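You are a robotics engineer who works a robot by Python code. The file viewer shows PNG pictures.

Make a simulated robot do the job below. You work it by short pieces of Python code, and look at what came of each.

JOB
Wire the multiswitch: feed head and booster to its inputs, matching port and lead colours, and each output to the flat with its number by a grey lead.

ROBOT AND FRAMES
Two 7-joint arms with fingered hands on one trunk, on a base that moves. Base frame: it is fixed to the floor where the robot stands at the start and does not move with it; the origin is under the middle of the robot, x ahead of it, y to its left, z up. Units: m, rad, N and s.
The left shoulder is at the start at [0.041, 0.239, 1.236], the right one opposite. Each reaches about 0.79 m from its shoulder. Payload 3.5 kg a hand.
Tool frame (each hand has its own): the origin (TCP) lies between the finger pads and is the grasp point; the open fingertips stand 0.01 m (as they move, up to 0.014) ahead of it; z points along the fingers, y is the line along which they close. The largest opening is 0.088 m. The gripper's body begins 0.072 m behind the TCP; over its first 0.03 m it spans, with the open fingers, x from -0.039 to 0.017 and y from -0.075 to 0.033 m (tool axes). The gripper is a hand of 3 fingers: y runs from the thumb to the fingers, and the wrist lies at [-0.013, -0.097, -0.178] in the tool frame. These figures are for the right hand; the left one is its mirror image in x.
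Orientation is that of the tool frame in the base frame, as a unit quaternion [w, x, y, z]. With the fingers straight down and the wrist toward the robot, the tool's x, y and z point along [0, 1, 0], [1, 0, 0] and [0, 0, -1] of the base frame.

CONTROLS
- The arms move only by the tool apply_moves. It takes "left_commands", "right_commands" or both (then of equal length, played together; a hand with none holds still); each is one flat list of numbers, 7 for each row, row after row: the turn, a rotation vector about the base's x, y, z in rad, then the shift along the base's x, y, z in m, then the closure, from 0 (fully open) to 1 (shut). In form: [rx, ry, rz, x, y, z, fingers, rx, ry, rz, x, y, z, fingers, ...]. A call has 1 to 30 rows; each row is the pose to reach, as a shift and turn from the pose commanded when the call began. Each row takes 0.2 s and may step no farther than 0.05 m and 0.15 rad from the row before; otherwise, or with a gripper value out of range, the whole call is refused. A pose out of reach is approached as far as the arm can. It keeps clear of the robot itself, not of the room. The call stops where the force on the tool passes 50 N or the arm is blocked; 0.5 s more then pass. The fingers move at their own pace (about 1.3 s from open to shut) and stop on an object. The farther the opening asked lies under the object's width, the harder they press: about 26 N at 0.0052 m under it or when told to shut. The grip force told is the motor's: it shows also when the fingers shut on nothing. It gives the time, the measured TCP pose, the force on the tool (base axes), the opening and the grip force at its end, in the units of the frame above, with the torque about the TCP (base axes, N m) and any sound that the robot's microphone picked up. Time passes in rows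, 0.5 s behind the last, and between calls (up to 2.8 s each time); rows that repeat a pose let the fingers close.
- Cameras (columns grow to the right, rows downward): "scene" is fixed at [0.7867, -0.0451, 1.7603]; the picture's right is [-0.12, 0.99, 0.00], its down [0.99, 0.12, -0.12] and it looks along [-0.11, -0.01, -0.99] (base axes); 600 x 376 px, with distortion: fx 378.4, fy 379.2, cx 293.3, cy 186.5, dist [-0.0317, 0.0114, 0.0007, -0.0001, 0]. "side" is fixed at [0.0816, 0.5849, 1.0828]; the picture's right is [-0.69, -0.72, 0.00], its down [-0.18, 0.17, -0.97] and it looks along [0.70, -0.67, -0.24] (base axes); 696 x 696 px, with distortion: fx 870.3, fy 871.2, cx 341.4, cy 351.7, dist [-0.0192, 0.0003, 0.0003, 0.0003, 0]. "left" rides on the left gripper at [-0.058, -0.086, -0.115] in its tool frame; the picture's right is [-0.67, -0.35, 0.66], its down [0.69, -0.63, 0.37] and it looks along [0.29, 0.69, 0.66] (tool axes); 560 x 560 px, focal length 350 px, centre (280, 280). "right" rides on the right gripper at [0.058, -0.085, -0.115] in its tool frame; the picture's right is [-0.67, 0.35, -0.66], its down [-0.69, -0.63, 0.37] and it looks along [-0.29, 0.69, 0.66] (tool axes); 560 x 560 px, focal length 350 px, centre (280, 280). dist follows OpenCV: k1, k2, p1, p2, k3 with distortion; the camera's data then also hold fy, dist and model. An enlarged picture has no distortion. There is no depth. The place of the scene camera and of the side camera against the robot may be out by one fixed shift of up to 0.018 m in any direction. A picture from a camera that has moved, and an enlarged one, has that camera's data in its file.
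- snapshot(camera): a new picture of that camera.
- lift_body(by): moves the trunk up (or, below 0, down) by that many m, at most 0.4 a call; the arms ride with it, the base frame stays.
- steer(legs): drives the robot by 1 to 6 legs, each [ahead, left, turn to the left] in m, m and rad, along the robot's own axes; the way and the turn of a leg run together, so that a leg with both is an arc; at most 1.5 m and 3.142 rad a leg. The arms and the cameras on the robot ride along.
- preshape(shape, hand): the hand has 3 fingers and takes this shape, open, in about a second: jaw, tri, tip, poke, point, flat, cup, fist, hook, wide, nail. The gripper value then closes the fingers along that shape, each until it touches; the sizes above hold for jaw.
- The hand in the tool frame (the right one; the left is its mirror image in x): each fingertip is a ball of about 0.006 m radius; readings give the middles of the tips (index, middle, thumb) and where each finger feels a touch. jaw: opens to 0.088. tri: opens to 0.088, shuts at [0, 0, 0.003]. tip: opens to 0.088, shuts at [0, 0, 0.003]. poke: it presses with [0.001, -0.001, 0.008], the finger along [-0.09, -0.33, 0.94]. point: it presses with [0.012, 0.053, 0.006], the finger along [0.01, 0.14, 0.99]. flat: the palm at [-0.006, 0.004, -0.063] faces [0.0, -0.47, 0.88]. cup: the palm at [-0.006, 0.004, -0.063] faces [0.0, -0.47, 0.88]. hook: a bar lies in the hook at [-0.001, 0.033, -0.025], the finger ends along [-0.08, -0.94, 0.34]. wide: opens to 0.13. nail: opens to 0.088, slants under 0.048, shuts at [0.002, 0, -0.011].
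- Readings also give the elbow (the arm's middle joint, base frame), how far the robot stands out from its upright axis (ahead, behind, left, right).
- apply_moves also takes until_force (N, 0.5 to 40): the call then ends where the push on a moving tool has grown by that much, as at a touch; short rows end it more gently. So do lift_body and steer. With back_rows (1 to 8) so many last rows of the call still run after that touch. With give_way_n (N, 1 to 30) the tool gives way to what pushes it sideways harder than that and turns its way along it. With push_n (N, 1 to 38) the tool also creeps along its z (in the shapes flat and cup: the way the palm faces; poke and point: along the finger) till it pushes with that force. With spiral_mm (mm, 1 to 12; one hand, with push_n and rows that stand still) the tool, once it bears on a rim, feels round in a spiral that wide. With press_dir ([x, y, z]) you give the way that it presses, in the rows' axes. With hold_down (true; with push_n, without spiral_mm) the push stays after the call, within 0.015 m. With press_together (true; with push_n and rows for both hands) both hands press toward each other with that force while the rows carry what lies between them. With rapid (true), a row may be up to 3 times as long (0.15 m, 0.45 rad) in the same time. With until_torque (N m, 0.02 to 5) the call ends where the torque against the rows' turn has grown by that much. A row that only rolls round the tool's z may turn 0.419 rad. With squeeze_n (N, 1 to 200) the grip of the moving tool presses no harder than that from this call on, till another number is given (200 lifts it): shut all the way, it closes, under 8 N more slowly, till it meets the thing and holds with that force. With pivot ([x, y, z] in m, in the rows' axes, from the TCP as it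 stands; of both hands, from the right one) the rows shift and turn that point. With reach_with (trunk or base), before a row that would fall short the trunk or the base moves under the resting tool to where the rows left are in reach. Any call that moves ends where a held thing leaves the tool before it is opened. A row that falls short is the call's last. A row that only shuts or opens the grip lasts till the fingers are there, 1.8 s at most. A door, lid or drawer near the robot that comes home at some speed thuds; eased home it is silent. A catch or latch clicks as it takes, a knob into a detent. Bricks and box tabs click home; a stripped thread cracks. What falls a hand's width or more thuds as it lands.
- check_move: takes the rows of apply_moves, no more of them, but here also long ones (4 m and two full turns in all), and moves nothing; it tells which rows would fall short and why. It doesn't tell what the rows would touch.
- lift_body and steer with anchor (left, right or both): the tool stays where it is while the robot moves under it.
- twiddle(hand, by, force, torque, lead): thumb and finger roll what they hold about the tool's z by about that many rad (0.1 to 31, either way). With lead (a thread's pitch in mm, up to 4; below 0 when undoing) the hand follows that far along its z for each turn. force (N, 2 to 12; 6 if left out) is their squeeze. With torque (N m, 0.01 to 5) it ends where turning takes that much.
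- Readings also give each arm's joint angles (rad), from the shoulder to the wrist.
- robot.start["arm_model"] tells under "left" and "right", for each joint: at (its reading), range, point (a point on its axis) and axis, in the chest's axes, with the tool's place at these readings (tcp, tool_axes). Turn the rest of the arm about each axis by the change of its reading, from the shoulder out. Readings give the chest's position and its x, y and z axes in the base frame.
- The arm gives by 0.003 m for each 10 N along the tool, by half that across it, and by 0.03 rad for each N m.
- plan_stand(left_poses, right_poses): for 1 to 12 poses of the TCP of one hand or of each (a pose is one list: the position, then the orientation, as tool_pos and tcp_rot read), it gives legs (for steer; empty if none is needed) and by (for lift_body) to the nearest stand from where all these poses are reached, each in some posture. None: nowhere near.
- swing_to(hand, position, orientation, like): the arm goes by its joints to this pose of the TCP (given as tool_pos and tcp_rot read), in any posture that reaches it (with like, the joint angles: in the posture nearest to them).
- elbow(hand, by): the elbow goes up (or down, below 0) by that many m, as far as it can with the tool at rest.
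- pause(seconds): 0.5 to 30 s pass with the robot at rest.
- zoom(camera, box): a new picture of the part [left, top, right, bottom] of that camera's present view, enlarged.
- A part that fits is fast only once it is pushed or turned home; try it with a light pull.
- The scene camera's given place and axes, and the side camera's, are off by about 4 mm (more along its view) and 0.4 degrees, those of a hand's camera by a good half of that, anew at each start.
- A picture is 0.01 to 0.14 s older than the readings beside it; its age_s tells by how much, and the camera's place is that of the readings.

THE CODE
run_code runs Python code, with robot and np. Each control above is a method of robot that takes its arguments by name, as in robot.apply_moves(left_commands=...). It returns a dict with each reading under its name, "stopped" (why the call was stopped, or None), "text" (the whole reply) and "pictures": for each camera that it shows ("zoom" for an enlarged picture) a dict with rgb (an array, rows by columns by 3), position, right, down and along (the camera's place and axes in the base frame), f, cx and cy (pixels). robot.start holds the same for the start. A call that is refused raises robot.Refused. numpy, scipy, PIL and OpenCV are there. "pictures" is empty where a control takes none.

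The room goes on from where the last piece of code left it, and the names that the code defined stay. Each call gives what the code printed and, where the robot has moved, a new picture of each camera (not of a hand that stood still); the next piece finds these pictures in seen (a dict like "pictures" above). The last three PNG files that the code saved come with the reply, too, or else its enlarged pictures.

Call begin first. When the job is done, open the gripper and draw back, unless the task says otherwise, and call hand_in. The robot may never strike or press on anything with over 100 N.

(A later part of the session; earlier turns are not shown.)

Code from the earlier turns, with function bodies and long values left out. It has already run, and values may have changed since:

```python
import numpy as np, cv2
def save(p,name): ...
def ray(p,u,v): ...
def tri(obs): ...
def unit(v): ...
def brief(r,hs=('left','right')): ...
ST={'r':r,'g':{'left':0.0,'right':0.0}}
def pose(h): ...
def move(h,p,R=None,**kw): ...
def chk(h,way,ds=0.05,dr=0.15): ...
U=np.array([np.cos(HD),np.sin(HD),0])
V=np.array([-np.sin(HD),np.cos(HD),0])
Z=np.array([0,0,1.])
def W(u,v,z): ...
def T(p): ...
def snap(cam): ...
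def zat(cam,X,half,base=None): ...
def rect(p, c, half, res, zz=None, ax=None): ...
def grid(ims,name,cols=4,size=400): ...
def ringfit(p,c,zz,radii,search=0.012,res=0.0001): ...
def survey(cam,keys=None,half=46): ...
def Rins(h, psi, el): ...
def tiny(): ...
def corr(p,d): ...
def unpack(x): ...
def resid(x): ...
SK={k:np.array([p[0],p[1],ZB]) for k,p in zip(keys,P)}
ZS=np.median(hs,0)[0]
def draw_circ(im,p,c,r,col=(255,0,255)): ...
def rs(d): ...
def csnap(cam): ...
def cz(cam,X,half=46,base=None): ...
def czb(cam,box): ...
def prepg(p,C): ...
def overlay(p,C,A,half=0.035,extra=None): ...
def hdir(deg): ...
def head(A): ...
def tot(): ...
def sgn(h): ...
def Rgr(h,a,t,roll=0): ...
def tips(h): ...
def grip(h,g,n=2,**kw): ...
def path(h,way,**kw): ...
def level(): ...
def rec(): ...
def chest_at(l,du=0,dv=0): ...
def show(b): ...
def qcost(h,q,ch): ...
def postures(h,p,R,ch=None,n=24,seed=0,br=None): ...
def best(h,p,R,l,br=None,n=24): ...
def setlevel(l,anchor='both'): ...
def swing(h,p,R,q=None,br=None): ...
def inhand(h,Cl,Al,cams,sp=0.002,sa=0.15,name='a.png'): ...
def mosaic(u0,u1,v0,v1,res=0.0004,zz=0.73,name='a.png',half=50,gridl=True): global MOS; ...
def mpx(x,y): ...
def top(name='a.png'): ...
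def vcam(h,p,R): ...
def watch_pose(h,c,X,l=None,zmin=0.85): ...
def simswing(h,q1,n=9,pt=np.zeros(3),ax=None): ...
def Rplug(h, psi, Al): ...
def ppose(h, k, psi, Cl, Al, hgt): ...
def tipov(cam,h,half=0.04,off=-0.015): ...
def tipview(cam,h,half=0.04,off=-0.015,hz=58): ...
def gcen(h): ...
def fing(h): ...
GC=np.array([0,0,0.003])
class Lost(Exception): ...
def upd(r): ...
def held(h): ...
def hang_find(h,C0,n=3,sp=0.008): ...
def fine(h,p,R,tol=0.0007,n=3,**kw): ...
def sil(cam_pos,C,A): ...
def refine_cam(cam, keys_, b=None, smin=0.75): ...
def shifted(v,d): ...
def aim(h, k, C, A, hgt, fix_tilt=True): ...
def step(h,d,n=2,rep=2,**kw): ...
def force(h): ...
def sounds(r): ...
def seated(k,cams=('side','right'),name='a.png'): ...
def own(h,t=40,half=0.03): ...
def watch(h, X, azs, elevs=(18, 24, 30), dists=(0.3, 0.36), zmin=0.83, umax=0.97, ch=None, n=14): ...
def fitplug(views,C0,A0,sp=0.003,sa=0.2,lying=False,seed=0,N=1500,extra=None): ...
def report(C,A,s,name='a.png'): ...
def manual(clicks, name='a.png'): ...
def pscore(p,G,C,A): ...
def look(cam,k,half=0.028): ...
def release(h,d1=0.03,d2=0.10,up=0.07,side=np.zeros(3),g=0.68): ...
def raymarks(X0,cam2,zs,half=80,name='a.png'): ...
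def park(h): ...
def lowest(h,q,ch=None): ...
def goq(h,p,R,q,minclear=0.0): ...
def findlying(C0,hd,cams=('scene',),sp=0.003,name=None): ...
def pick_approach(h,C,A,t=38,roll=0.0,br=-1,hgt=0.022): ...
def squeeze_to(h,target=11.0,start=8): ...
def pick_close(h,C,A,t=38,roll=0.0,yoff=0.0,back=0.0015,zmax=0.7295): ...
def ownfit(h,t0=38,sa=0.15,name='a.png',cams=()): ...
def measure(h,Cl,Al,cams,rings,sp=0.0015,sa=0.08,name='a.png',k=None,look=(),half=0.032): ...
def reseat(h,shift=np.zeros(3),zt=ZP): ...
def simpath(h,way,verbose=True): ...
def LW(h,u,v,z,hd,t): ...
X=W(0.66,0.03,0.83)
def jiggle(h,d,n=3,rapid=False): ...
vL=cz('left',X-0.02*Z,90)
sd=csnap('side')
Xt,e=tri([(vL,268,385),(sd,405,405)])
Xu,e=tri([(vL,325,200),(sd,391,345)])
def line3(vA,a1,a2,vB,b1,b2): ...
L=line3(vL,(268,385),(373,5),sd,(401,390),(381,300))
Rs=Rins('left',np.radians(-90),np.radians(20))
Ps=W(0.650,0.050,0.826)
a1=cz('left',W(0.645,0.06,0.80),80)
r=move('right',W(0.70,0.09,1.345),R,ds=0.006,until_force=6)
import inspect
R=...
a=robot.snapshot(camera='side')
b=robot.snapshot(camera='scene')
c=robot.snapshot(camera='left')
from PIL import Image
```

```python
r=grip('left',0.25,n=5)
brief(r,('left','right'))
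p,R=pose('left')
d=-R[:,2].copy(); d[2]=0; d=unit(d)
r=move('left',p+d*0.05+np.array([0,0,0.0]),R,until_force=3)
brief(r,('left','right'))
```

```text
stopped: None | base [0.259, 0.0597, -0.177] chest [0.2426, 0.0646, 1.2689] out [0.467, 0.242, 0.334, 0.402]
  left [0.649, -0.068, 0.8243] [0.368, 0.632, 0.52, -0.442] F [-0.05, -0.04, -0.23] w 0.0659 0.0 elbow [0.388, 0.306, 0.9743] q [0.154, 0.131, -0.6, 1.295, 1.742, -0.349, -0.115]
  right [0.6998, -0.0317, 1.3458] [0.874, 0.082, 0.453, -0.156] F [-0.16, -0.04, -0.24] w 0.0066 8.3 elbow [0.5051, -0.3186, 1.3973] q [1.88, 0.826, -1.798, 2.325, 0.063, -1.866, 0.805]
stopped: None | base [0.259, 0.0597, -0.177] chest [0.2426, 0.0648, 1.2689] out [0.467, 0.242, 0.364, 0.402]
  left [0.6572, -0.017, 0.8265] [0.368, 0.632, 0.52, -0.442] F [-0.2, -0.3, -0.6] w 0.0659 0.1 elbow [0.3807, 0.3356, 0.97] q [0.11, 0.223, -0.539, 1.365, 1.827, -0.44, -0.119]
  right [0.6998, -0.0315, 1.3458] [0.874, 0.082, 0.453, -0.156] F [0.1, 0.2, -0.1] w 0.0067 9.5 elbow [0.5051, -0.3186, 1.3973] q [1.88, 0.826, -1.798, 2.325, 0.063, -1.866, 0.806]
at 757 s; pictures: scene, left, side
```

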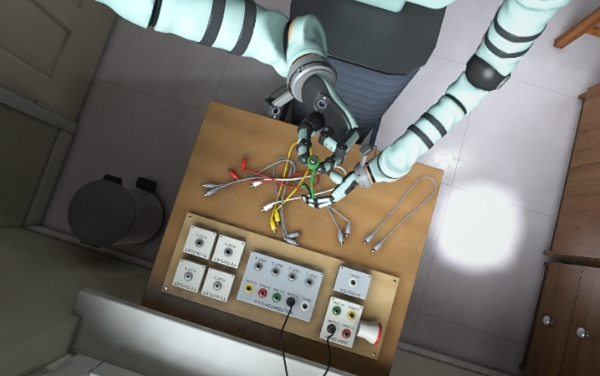

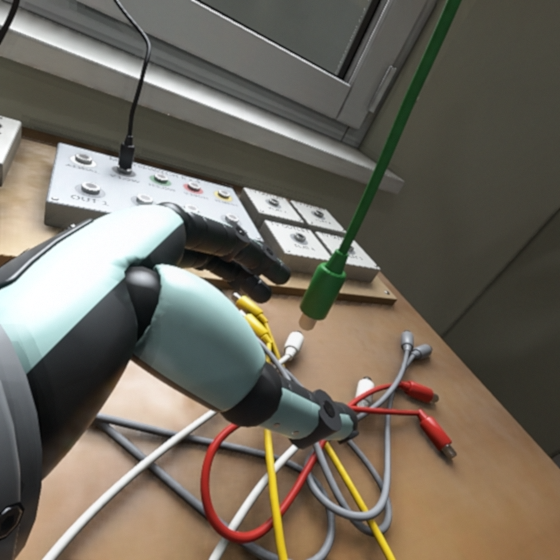

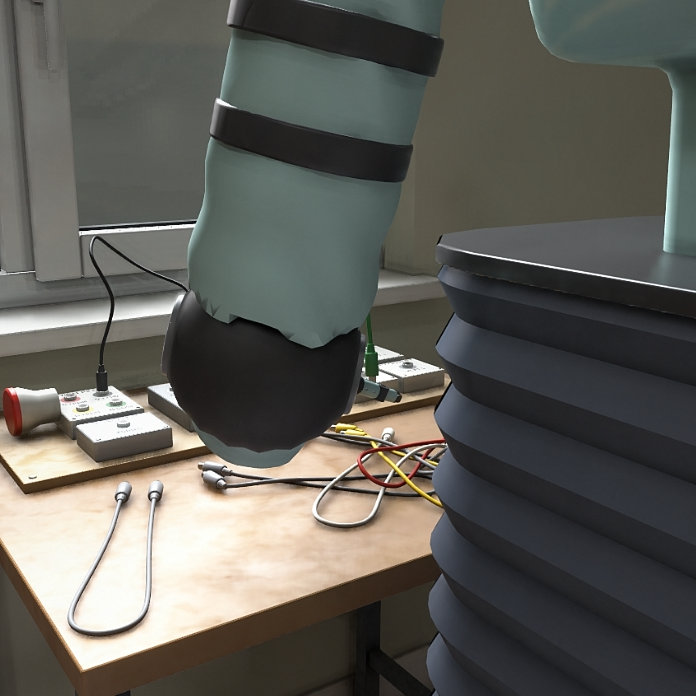

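```python
p,R=pose('left')
r=path('left',[(W(0.67,0.17,0.84),R),(W(0.70,0.26,0.90),Rins('left',-1.2,np.radians(35)))],until_force=None) if False else path('left',[(W(0.67,0.17,0.84),R),(W(0.70,0.26,0.90),Rins('left',-1.2,np.radians(35)))])
r=upd(robot.preshape(shape='tip',hand='left')); ST['g']['left']=0
grip('left',0.62,4); fing('left'); fing('right')
for l in (0.03,-0.05,-0.1,-0.16):
    print(l)
    print(' R hang',show(best('right',W(0.80,0.20,1.33),Rgr('right',hdir(10),np.radians(125)),l,br=-1)))
    print(' L grab',show(best('left',W(0.79,0.20,0.83),Rins('left',-0.8,np.radians(55)),l,br=-1)))
    print(' L ins',show(best('left',np.r_[SK['Dgrn'][:2],ZS+0.012],Rins('left',-0.8,np.radians(55)),l,br=-1)))
    print(' R ins',show(best('right',np.r_[SK['Mgrn'][:2],ZS+0.012],Rins('right',1.0,np.radians(40)),l,br=-1)))
```

```text
t 762.5 w 0.0346 f 0.1 tips [[0.0003, 0.0229, 0.003], [0.0005, -0.0242, 0.0032]] touch None F [-0.1, -0.16, -0.03]
  t 762.5 w 0.0067 f 8.9 tips [[0.0004, 0.0109, 0.0037], [0.0001, -0.0107, 0.0017]] touch [[0.0002, 0.0058, 0.0045], None, [-0.0001, -0.0066, 0.0032]] F [0.01, -0.02, -0.23]
0.03
 R hang 0.01 q=[ 1.22  0.49 -1.    1.68 -0.84 -0.53  0.28] elbow=[ 0.57 -0.19  1.19]
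 L grab 0.02 q=[ 0.47  0.25 -0.68  1.37  0.06 -1.2   2.25] elbow=[0.42 0.39 1.  ]
 L ins none
 R ins none
-0.05
 R hang 0.01 q=[ 1.4   0.54 -0.88  1.77 -0.35 -0.56 -0.1 ] elbow=[ 0.6  -0.19  1.14]
 L grab 0.01 q=[ 0.5   0.29 -0.59  1.71  0.25 -1.53  2.22] elbow=[0.43 0.4  0.92]
 L ins 0.01 q=[ 0.92  0.32 -0.73  0.79  0.29 -0.81  2.06] elbow=[0.54 0.38 1.  ]
 R ins none
-0.1
 R hang 0.01 q=[ 1.53  0.56 -0.81  1.8  -0.08 -0.61 -0.3 ] elbow=[ 0.62 -0.18  1.12]
 L grab 0.03 q=[ 0.67  0.47 -0.72  1.9   0.52 -1.8   2.48] elbow=[0.48 0.44 0.9 ]
 L ins 0.01 q=[ 0.94  0.48 -0.77  1.13  0.46 -1.07  2.17] elbow=[0.55 0.43 0.95]
 R ins 0.03 q=[ 1.1   0.22 -0.97  0.79  0.17 -0.61  2.36] elbow=[ 0.57 -0.12  0.97]
-0.16
 R hang 0.00 q=[ 1.7   0.56 -0.7   1.81  0.23 -0.71 -0.52] elbow=[ 0.65 -0.16  1.09]
 L grab 0.95 q=[ 0.97  0.69 -0.86  2.1   0.89 -2.08  2.85] elbow=[0.56 0.48 0.9 ]
 L ins 0.01 q=[ 1.06  0.68 -0.84  1.45  0.66 -1.32  2.33] elbow=[0.58 0.47 0.92]
 R ins 0.02 q=[ 1.15  0.41 -0.94  1.21  0.36 -0.94  2.4 ] elbow=[ 0.6  -0.17  0.91]
at 762 s; pictures: scene, left, side
```

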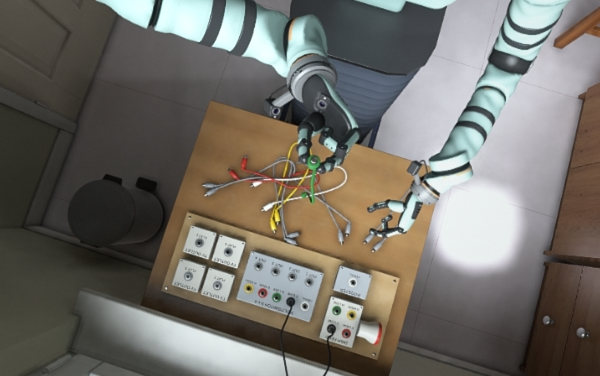

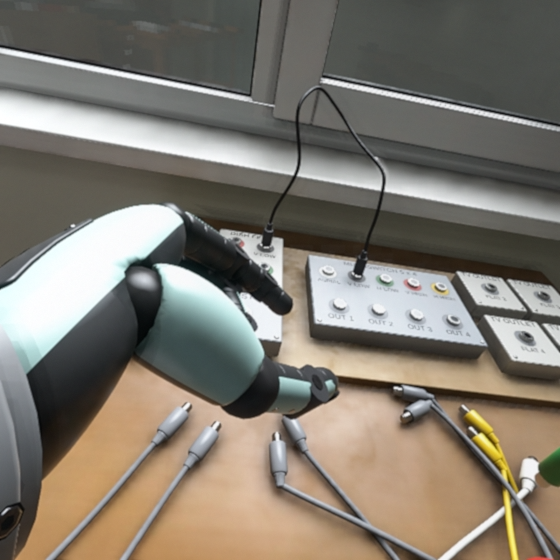

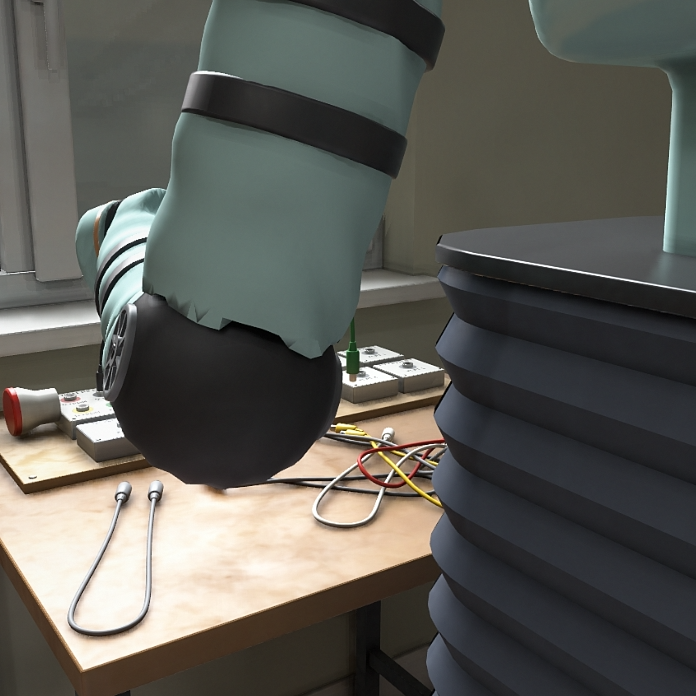

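```python
r=move('right',W(0.80,0.18,1.335),Rgr('right',hdir(10),np.radians(125)),ds=0.01,dr=0.05)
fing('right');brief(r,('right',))
r=move('left',W(0.74,0.30,0.90),Rins('left',-0.8,np.radians(50)))
setlevel(-0.125)
fing('right');brief(ST['r'],('left','right'))
```

```text
t 766.3 w 0.0067 f 8.6 tips [[0.0004, 0.0109, 0.0037], [0.0001, -0.0107, 0.0017]] touch [[-0.0001, 0.0061, 0.0046], None, [-0.0004, -0.0069, 0.0031]] F [-0.2, -0.7, -0.7]
stopped: None | base [0.259, 0.0597, -0.177] chest [0.2452, 0.0664, 1.2667] out [0.571, 0.242, 0.397, 0.341]
  right [0.8197, 0.0321, 1.3367] [0.886, 0.002, 0.463, -0.007] F [-0.2, -0.7, -0.7] w 0.0067 8.6 elbow [0.5245, -0.2681, 1.3991] q [1.955, 0.644, -1.958, 1.747, -0.469, -1.318, 1.218]
level -0.117 elbows [0.3912 0.3297 0.8171] [ 0.549  -0.1946  1.3332]
  t 770.5 w 0.0074 f 9.0 tips [[0.0001, 0.0102, 0.0037], [0.0004, -0.0112, 0.0023]] touch [[-0.0003, 0.0054, 0.0043], None, [0.0004, -0.0069, 0.0018]] F [0.1, 0.0, -0.5]
stopped: None | base [0.259, 0.0597, -0.177] chest [0.2859, 0.0578, 1.1165] out [0.571, 0.242, 0.301, 0.368]
  left [0.7817, 0.1605, 0.9013] [0.301, 0.442, 0.829, -0.161] F [-0.4, 0.4, 0.1] w 0.0347 0.1 elbow [0.4442, 0.2539, 0.8171] q [0.351, -0.035, 0.016, 2.347, 0.483, -1.939, 1.642]
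  right [0.8188, 0.0306, 1.3385] [0.886, 0.002, 0.463, -0.006] F [0.1, 0.0, -0.5] w 0.0074 9.0 elbow [0.505, -0.2902, 1.3332] q [2.428, 0.859, -1.888, 1.871, -0.267, -1.044, 1.073]
at 771 s; pictures: scene, right, left, side
```

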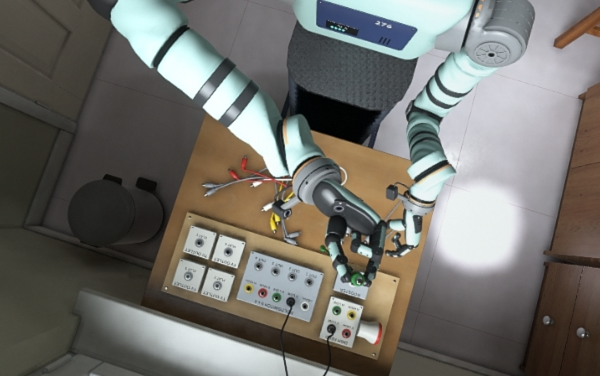

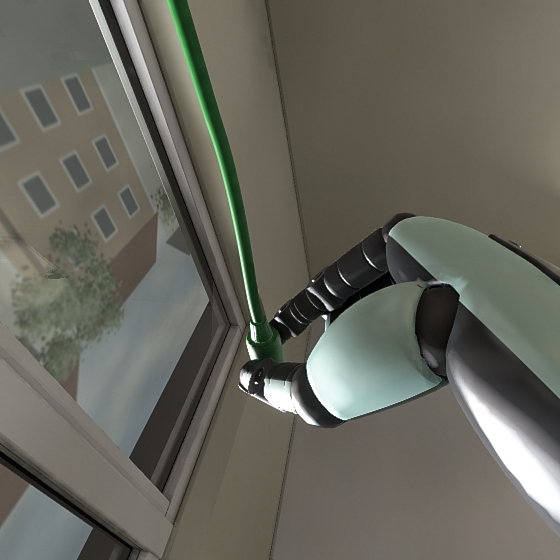

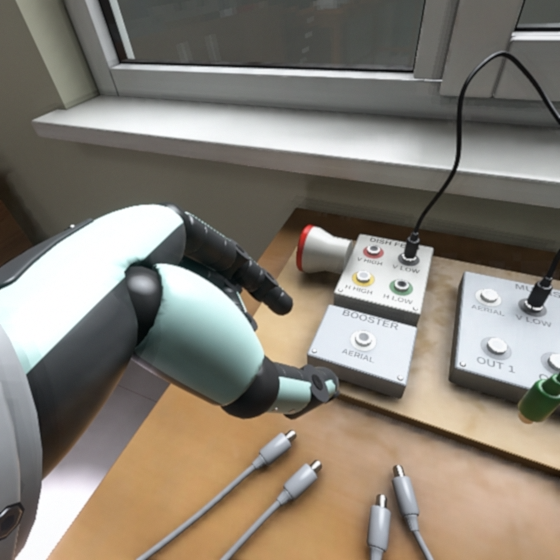

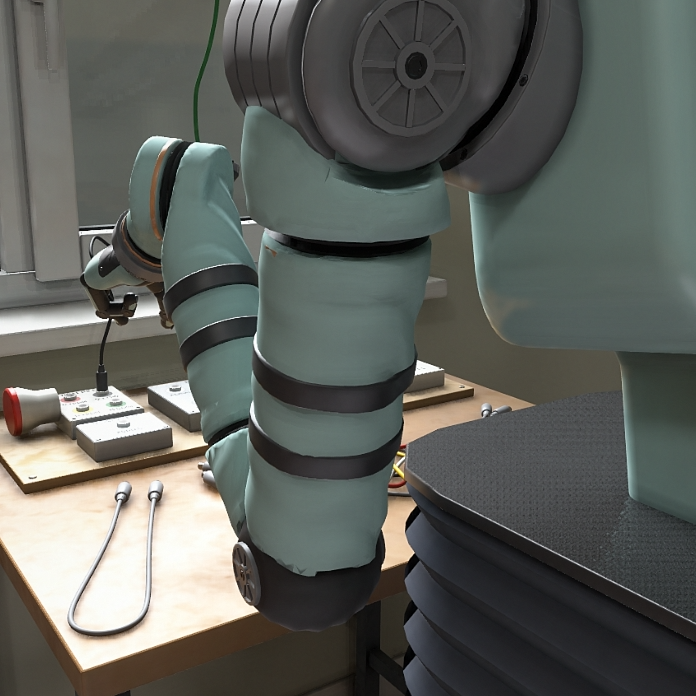

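```python
r=upd(robot.elbow(hand='left',by=0.13));brief(r,('left',));print(T(r['left_elbow']))
r=upd(robot.pause(seconds=8));fing('right')
```

```text
stopped: None | base [0.259, 0.0597, -0.177] chest [0.2862, 0.0584, 1.1166] out [0.571, 0.242, 0.531, 0.367]
  left [0.783, 0.1614, 0.8994] [0.302, 0.44, 0.831, -0.159] F [0.0, 0.1, 1.1] w 0.0347 0.0 elbow [0.5493, 0.4717, 0.9515] q [0.599, 0.939, -0.564, 2.363, 0.836, -1.861, 2.658]
[0.4554 0.5629 0.9515]
  t 780.5 w 0.0068 f 9.0 tips [[0.0001, 0.0102, 0.0037], [0.0004, -0.0112, 0.0023]] touch [[0.0003, 0.0061, 0.0045], None, [0.0004, -0.0072, 0.0024]] F [0.03, 0.01, -0.34]
at 780 s; pictures: scene, side
```

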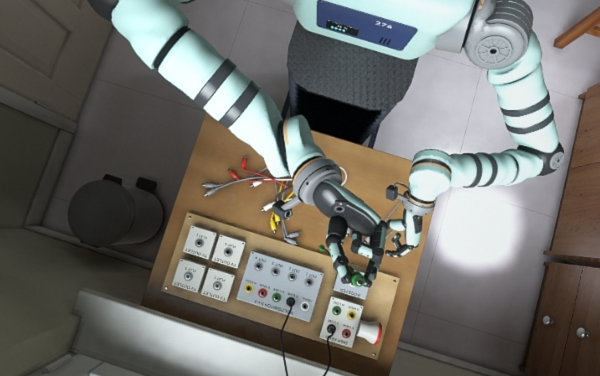

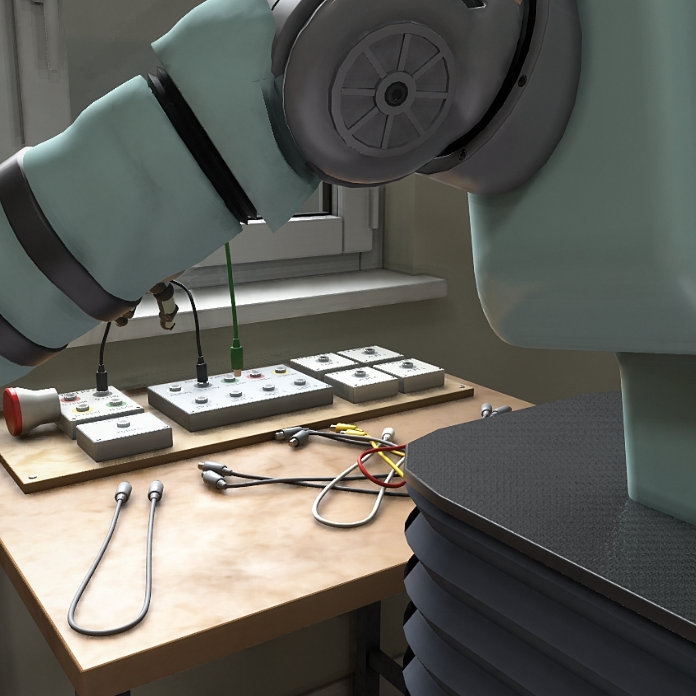

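```python
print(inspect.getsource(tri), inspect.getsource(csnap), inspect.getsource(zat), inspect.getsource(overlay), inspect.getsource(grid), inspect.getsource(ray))
upd(robot.pause(seconds=6))
l=csnap('left');s=csnap('side')
save(l,'a.png');save(s,'b.png')
```

```text
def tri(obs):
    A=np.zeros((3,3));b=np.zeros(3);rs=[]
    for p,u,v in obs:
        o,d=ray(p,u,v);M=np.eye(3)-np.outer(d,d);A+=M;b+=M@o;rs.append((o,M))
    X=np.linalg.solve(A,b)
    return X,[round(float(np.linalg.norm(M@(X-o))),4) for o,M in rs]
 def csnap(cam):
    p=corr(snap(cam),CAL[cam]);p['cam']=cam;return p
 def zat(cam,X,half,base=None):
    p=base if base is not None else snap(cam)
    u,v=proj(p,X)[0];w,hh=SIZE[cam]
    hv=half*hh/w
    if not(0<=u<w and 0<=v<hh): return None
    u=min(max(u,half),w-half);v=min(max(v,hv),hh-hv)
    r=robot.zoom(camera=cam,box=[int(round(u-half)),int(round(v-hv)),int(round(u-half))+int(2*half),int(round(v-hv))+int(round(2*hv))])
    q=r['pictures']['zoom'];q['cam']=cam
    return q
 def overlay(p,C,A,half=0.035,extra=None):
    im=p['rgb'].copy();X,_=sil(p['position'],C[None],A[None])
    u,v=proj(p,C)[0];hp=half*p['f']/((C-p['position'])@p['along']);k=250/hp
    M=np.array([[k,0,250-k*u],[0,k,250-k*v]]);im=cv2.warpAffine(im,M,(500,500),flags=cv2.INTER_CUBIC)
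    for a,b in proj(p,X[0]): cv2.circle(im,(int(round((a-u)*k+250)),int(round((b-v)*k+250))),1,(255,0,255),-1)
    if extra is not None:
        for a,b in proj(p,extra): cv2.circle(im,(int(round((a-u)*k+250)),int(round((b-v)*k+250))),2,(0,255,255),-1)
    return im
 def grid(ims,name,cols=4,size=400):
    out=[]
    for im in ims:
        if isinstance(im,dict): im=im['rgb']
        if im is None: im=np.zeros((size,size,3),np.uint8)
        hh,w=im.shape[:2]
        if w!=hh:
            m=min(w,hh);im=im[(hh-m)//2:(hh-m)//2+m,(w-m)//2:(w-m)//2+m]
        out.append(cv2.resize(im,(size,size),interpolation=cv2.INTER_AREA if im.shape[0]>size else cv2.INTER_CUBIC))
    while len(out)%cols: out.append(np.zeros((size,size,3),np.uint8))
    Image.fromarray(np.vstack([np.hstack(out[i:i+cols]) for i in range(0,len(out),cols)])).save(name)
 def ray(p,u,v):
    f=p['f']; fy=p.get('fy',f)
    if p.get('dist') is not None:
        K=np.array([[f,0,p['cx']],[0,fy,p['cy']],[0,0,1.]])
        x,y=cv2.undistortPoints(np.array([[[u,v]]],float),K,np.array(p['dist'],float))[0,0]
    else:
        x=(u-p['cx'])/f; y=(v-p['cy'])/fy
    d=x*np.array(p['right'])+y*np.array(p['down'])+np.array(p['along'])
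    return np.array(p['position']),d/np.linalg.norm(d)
at 786 s; pictures: scene, side, a.png, b.png
```

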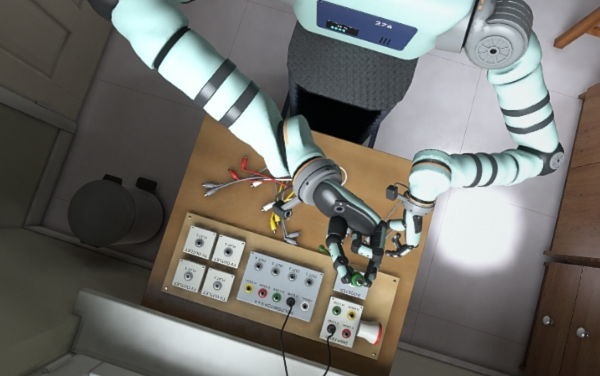

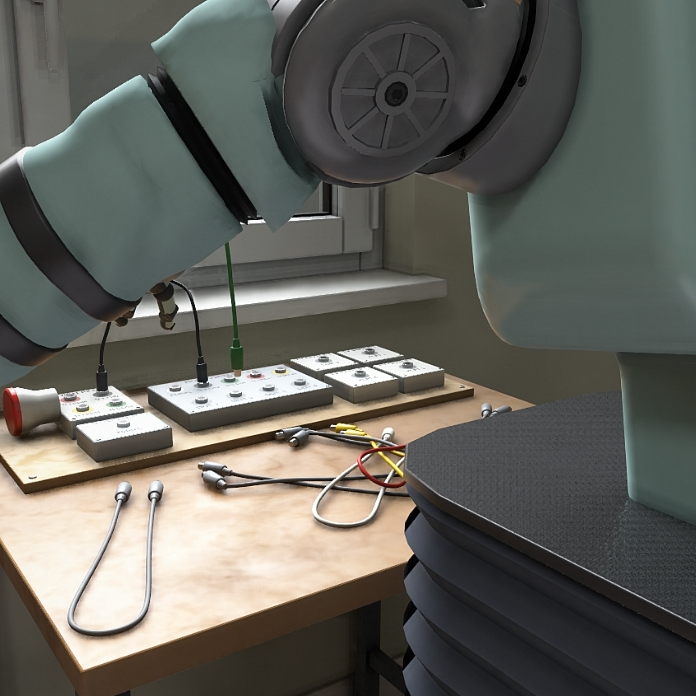

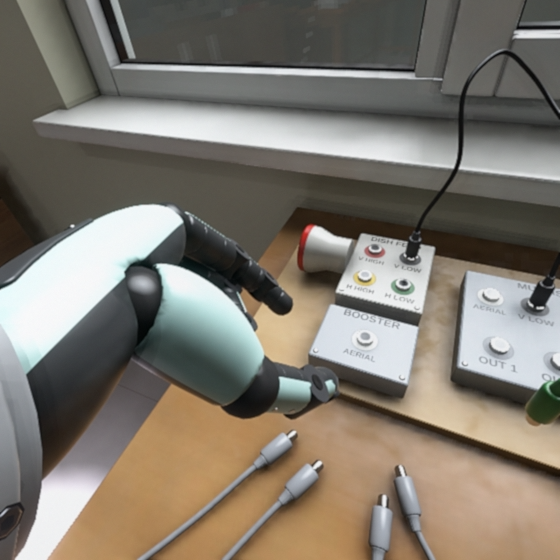

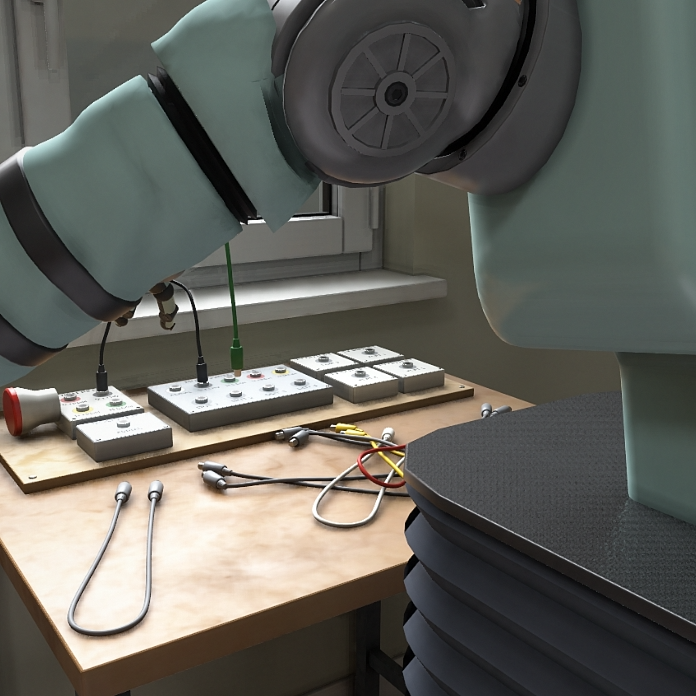

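```python
C0,e=tri([(l,545,402),(s,237,357)]);print(T(C0),e)
def hang_pre(h,C,psi,t,d=0.03):
    R=Rins(h,psi,np.radians(t));dd=np.cos(psi)*U+np.sin(psi)*V
    pg=C+0.0015*Z-R@GC
    return pg-d*dd,R,pg
p1,Rg,pg=hang_pre('left',C0,-0.8,55,0.035)
dd=np.cos(-0.8)*U+np.sin(-0.8)*V
r=path('left',[(p1-0.04*dd+0.02*Z,Rg),(p1,Rg)],ds=0.015);brief(r,('left',))
C1,vw=hang_find('left',C0,n=3,sp=0.005)
grid([overlay(v,C1,-Z,0.04,tips('left')) for v in vw],'a.png',2,500)
```

```text
[0.7905 0.1779 0.8343] [0.0005, 0.0005]
stopped: None | base [0.259, 0.0597, -0.177] chest [0.2862, 0.0579, 1.1168] out [0.571, 0.242, 0.421, 0.368]
  left [0.7901, 0.0626, 0.8379] [0.265, 0.448, 0.842, -0.139] F [0.3, 0.0, -0.2] w 0.0347 0.0 elbow [0.5649, 0.3618, 0.8891] q [0.688, 0.527, -0.733, 2.073, 0.632, -1.991, 2.608]
  hang [0.793  0.1764 0.8332] [0.67, 0.39]
  hang [0.7938 0.1761 0.8329] [0.63, 0.38]
  hang [0.7935 0.176  0.8331] [0.6, 0.39]
at 790 s; pictures: scene, left, side, a.png
```

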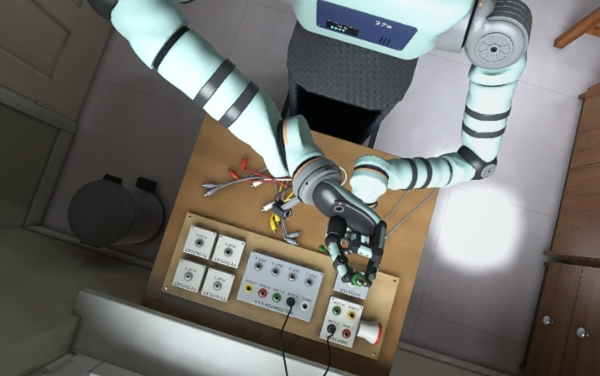

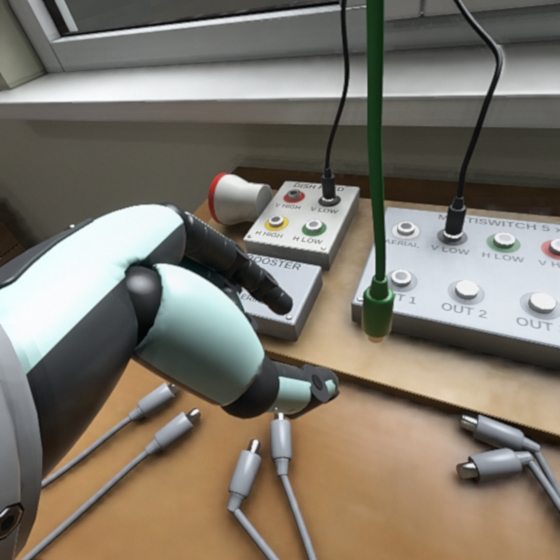

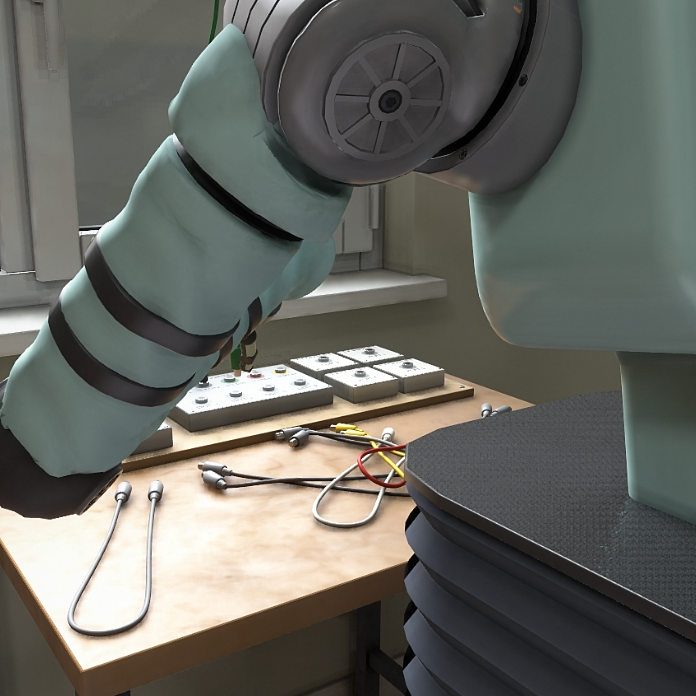

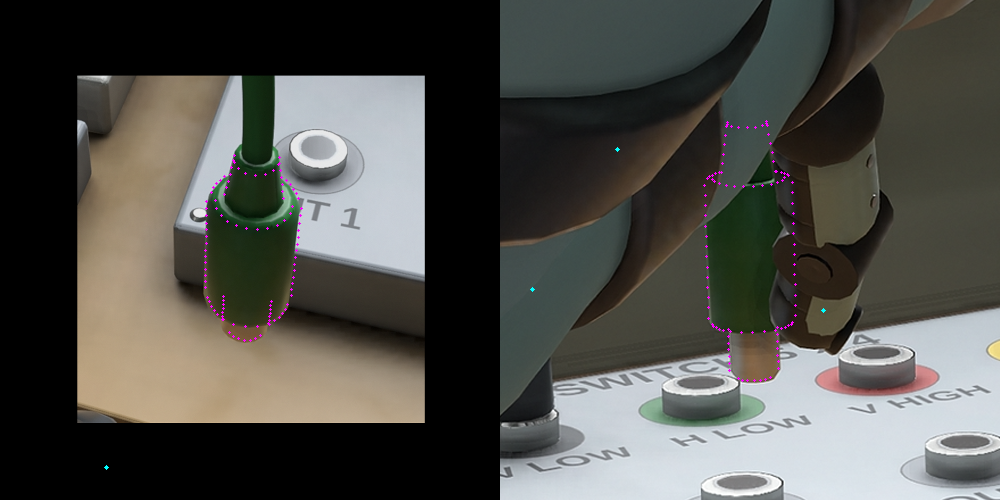

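```python
def hang_center(h,C,psi,t,cams=('side',),iters=2,back=0.0015):
    R=Rins(h,psi,np.radians(t));dd=np.cos(psi)*U+np.sin(psi)*V
    pg=C+back*Z-R@GC
    fine(h,pg,R,ds=0.008,n=2)
    for i in range(iters+1):
        vw=[cz(h,C,60)]+[cz(c,C,58) for c in cams];vw=[v for v in vw if v is not None]
        ex=lambda C_,A_:0.003*((C_[:,2]-C[2])/0.001)**2
        C2,A2,s=fitplug(vw,C,-Z,sp=0.002,sa=0.03,N=1200,extra=ex)
        p,R_=pose(h);g=p+R_@GC;off=C2-g
        print('  plug - grip: outward %.1f lateral %.1f up %.1f mm'%(off@dd*1000,off@R_[:,1]*1000,off[2]*1000),s)
        if i==iters or (abs(off@dd)<0.0006 and abs(off@R_[:,1])<0.002): break
        d=off@dd*dd+off@R_[:,1]*R_[:,1]*0.8+(off[2]+back)*Z*0.7
        step(h,d)
    grid([overlay(v,C2,A2,0.04,tips(h)) for v in vw],'a.png',len(vw),500)
    return C2
C2=hang_center('left',C1,-0.8,55,cams=())
```

```text
plug - grip: outward 2.0 lateral 0.4 up -2.2 mm [0.65]
  plug - grip: outward -0.7 lateral 3.3 up -2.1 mm [0.58]
  plug - grip: outward 0.4 lateral -0.2 up -1.8 mm [0.61]
at 795 s; pictures: scene, left, side, a.png
```

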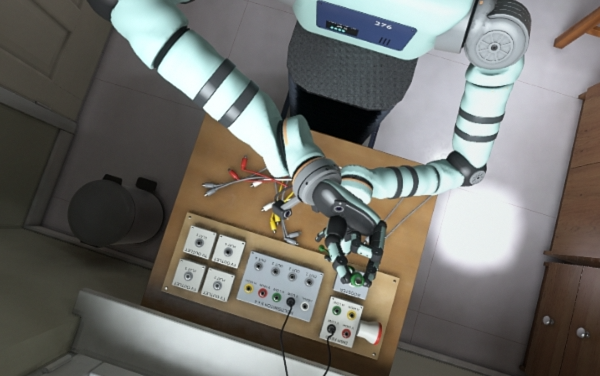

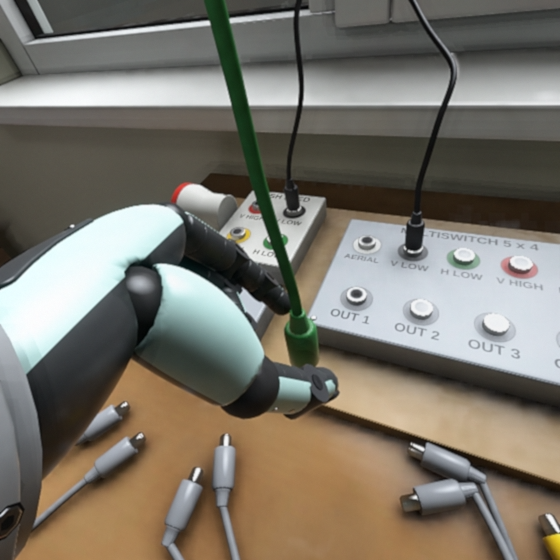

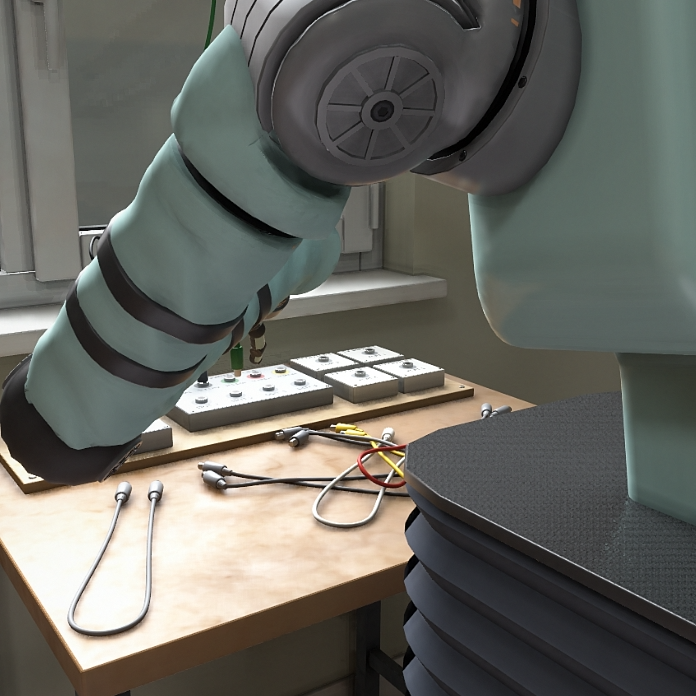

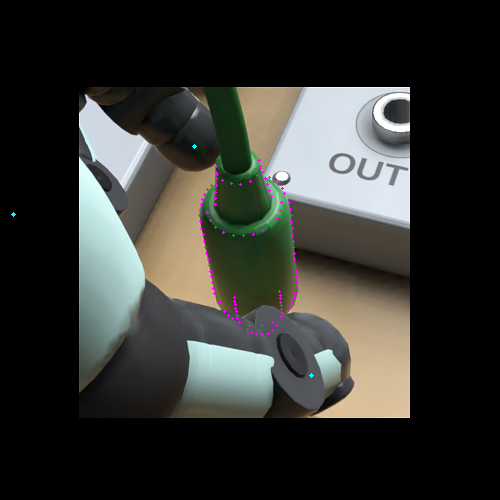

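```python
r=grip('left',0.74,3)
r=grip('left',1.0,5,squeeze_n=8);fing('left');held('left')
squeeze_to('left');held('left')
Cl,Al,C,A=ownfit('left',55,sa=0.1)
fing('right')
```

```text
t 798.0 w 0.0081 f 8.0 tips [[-0.0022, 0.0081, 0.0044], [-0.0013, -0.0108, 0.0011]] touch [[-0.0002, 0.0062, 0.0031], None, [-0.0002, -0.0072, 0.003]] F [-0.07, 0.07, -0.06]
  squeeze 11.3
  t 799.8 w 0.0085 f 11.1 tips [[-0.0011, 0.009, 0.003], [-0.0005, -0.0107, 0.002]] touch [[-0.0004, 0.0048, 0.0015], None, [0.0003, -0.0069, 0.0016]] F [-0.11, -0.1, 0.2]
  Cl [ 0.003  -0.0004  0.001 ] Al [ 0.6036 -0.0544  0.7954] tilt 52.8 axis [-0.0641 -0.0123 -0.9979] [0.7]
  rel. to tips: outward -3.9 mm, toward pin 1.1 mm
  t 799.8 w 0.008 f 9.2 tips [[0.0001, 0.0102, 0.0037], [0.0008, -0.0115, 0.0017]] touch [[-0.0002, 0.0068, 0.0025], None, [0.0, -0.0062, 0.0029]] F [0.25, 0.03, -0.35]
at 800 s; pictures: scene, left, side, a.png
```

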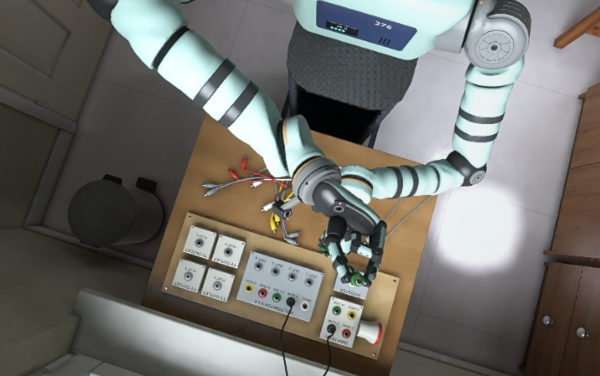

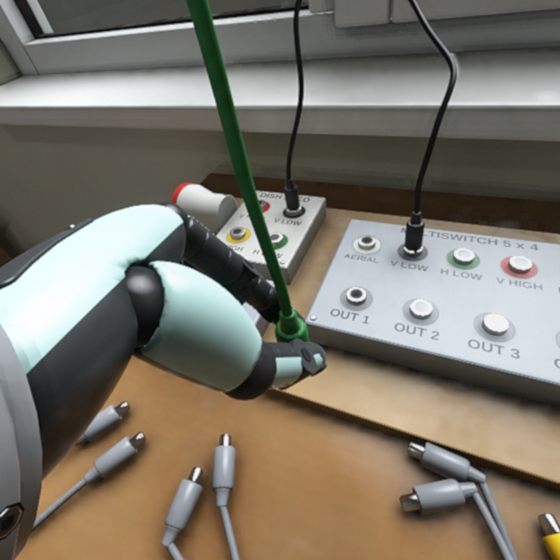

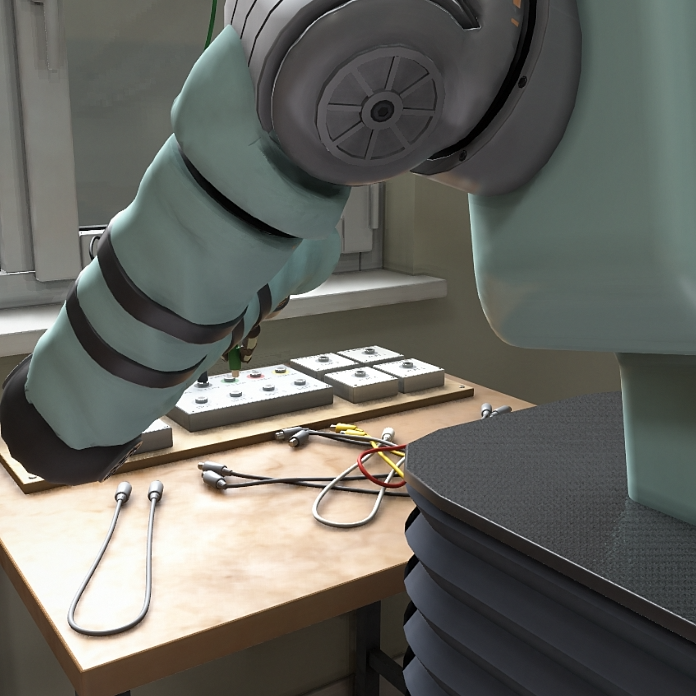

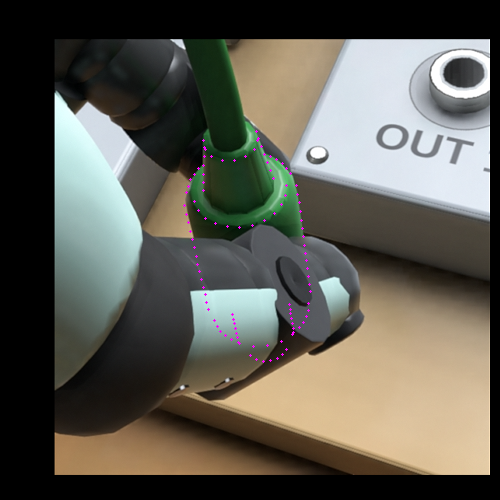

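```python
ST['g']['left']=0.66
ST['r']=robot.apply_moves(left_commands=[0,0,0,0,0,0,0.66]*4)
upd(robot.pause(seconds=6));fing('left')
def hang_rel(h,C,psi,n=4,dt=0.5):
    dd=np.cos(psi)*U+np.sin(psi)*V;out=[]
    for i in range(n):
        vw=[cz(h,C,60)]
        ex=lambda C_,A_:0.003*((C_[:,2]-C[2])/0.001)**2
        C2,A2,s=fitplug(vw,C,-Z,sp=0.002,sa=0.03,N=1000,extra=ex,seed=i)
        p,R_=pose(h);off=C2-(p+R_@GC);out.append([off@dd,off@R_[:,1],off[2]])
        print('  outward %.1f lateral %.1f up %.1f'%tuple(np.array(out[-1])*1000),s)
        if i<n-1: upd(robot.pause(seconds=dt))
    grid([overlay(v,C2,A2,0.04,tips(h)) for v in vw],'a.png',len(vw),500)
    return np.array(out)
o=hang_rel('left',C2,-0.8,5)
```

```text
t 807.9 w 0.0282 f 0.0 tips [[0.0002, 0.0215, 0.0043], [0.0, -0.022, 0.0036]] touch None F [-0.02, 0.0, -0.08]
  outward 4.8 lateral -1.5 up -2.2 [0.57]
  outward 4.8 lateral -1.5 up -2.2 [0.58]
  outward 4.7 lateral -1.6 up -2.3 [0.58]
  outward 4.7 lateral -1.6 up -2.2 [0.58]
  outward 4.7 lateral -1.5 up -2.2 [0.58]
at 810 s; pictures: scene, left, side, a.png
```

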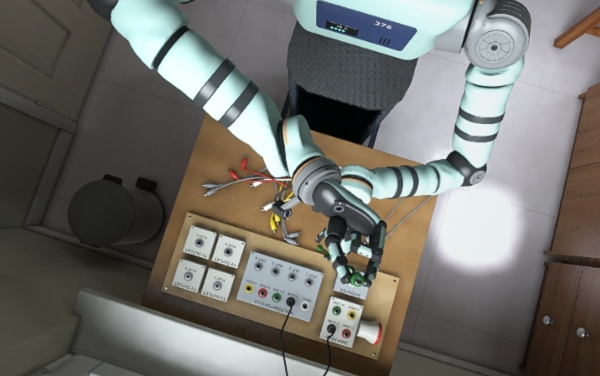

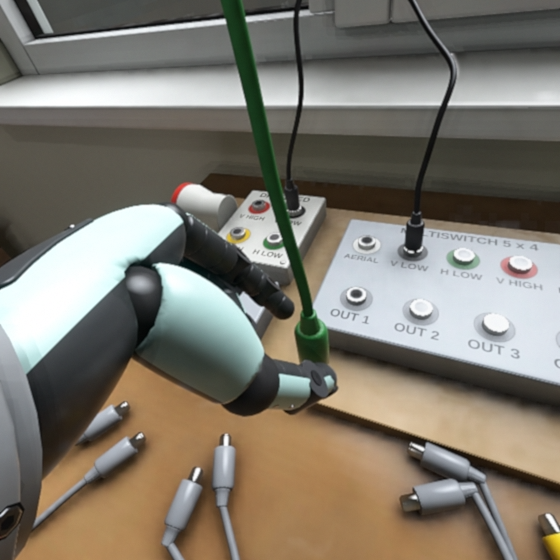

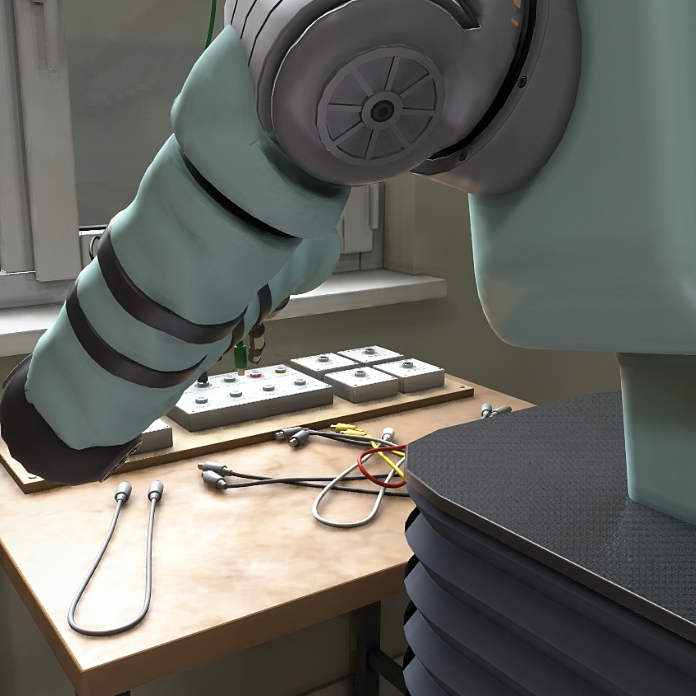

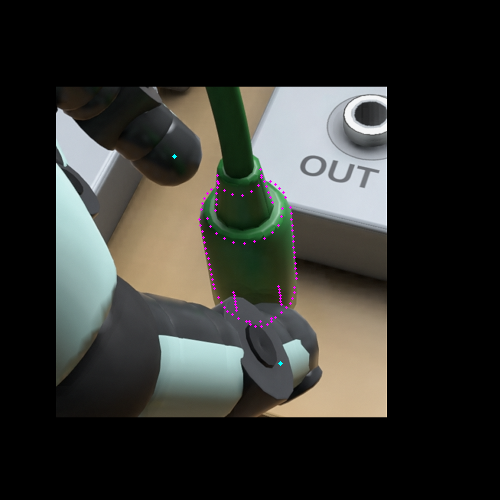

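```python
psi=-0.8;dd=np.cos(psi)*U+np.sin(psi)*V;p,R=pose('left')
step('left',0.0047*dd-0.0012*R[:,1]-0.0003*Z)
C3=p+R@GC+0.0047*dd-0.002*Z
grip('left',0.76,3);fing('left')
o=hang_rel('left',C3,psi,3)
```

```text
t 812.0 w 0.021 f 0.1 tips [[0.0005, 0.0162, 0.0029], [-0.0003, -0.0187, 0.0033]] touch None F [0.1, 0.03, 0.14]
  outward 2.2 lateral -3.9 up -0.9 [0.26]
  outward -5.1 lateral -1.6 up -1.5 [0.55]
  outward -1.8 lateral -0.1 up -2.0 [0.5]
at 814 s; pictures: scene, left, side, a.png
```

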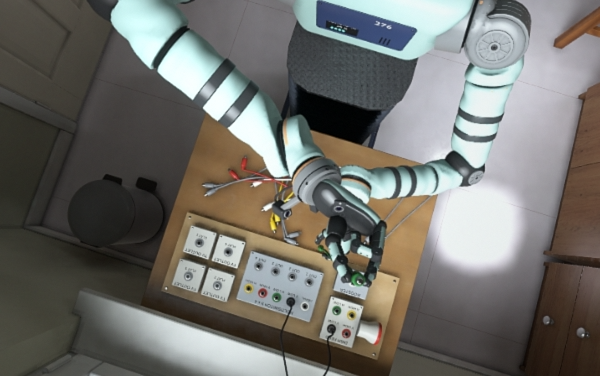

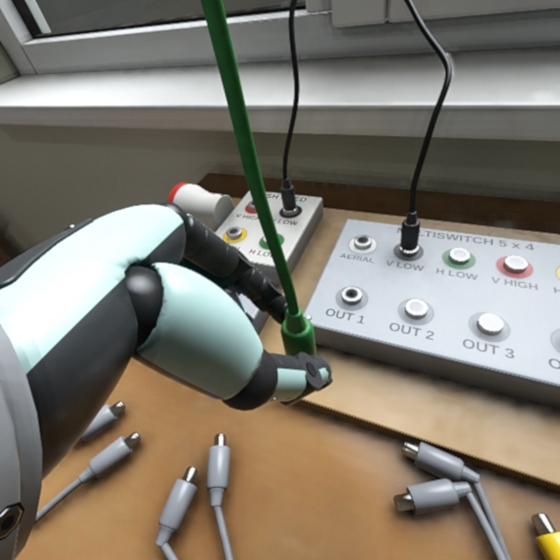

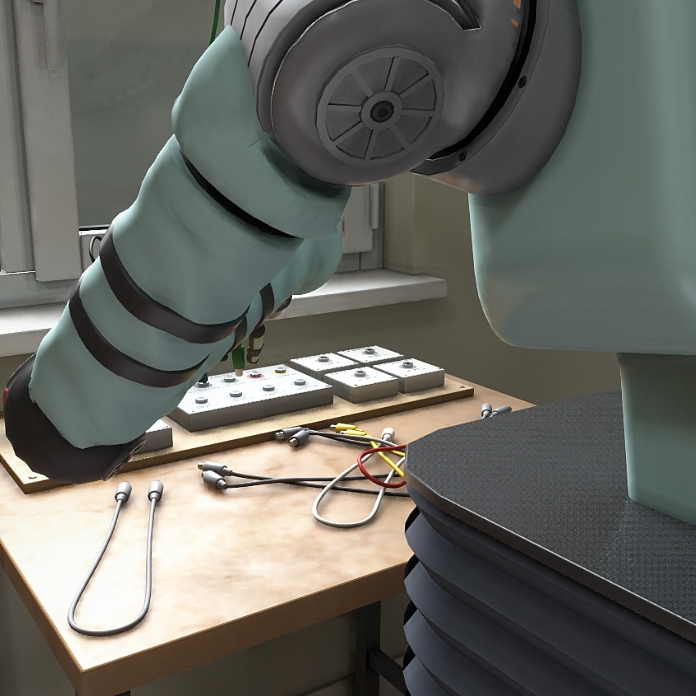

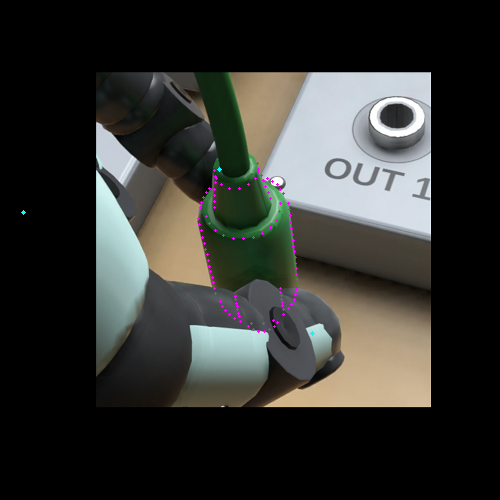

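```python
def idle(h,sec):
    n=int(round(sec/0.2))
    while n>0:
        m=min(n,28);m+=m%2;cmd=[]
        for i in range(m): cmd+=[0,0,0,0,0,0.0006*((i+1)%2),ST['g'][h]]
        upd(robot.apply_moves(**{h+'_commands':cmd}));n-=m
def hang_rel(h,C,psi,n=4,dt=0.4,show=True):
    dd=np.cos(psi)*U+np.sin(psi)*V;out=[];vs=[]
    for i in range(n):
        v=cz(h,C,60);vs.append((v,pose(h)))
        if i<n-1: idle(h,dt)
    for i,(v,(p,R_)) in enumerate(vs):
        ex=lambda C_,A_:0.003*((C_[:,2]-C[2])/0.001)**2
        C2,A2,s=fitplug([v],C,-Z,sp=0.003,sa=0.03,N=1000,extra=ex,seed=i)
        off=C2-(p+R_@GC);out.append([off@dd,off@R_[:,1],off[2]])
        print('  outward %.1f lateral %.1f up %.1f'%tuple(np.array(out[-1])*1000),s)
    if show: grid([overlay(v,C2,A2,0.04,tips(h))],'a.png',1,500)
    return np.array(out)
grip('left',0.7,2)
step('left',-0.004*dd)
p,R=pose('left');C3=p+R@GC-0.002*Z
idle('left',11)
o=hang_rel('left',C3,psi,5)
```

```text
outward -1.1 lateral 4.7 up -3.5 [0.55]
  outward -0.4 lateral 4.6 up -5.3 [0.56]
  outward -2.0 lateral 4.1 up -4.6 [0.54]
  outward -2.1 lateral 3.1 up -3.3 [0.55]
  outward -1.2 lateral 4.2 up -3.9 [0.56]
at 830 s; pictures: scene, left, side, a.png
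```

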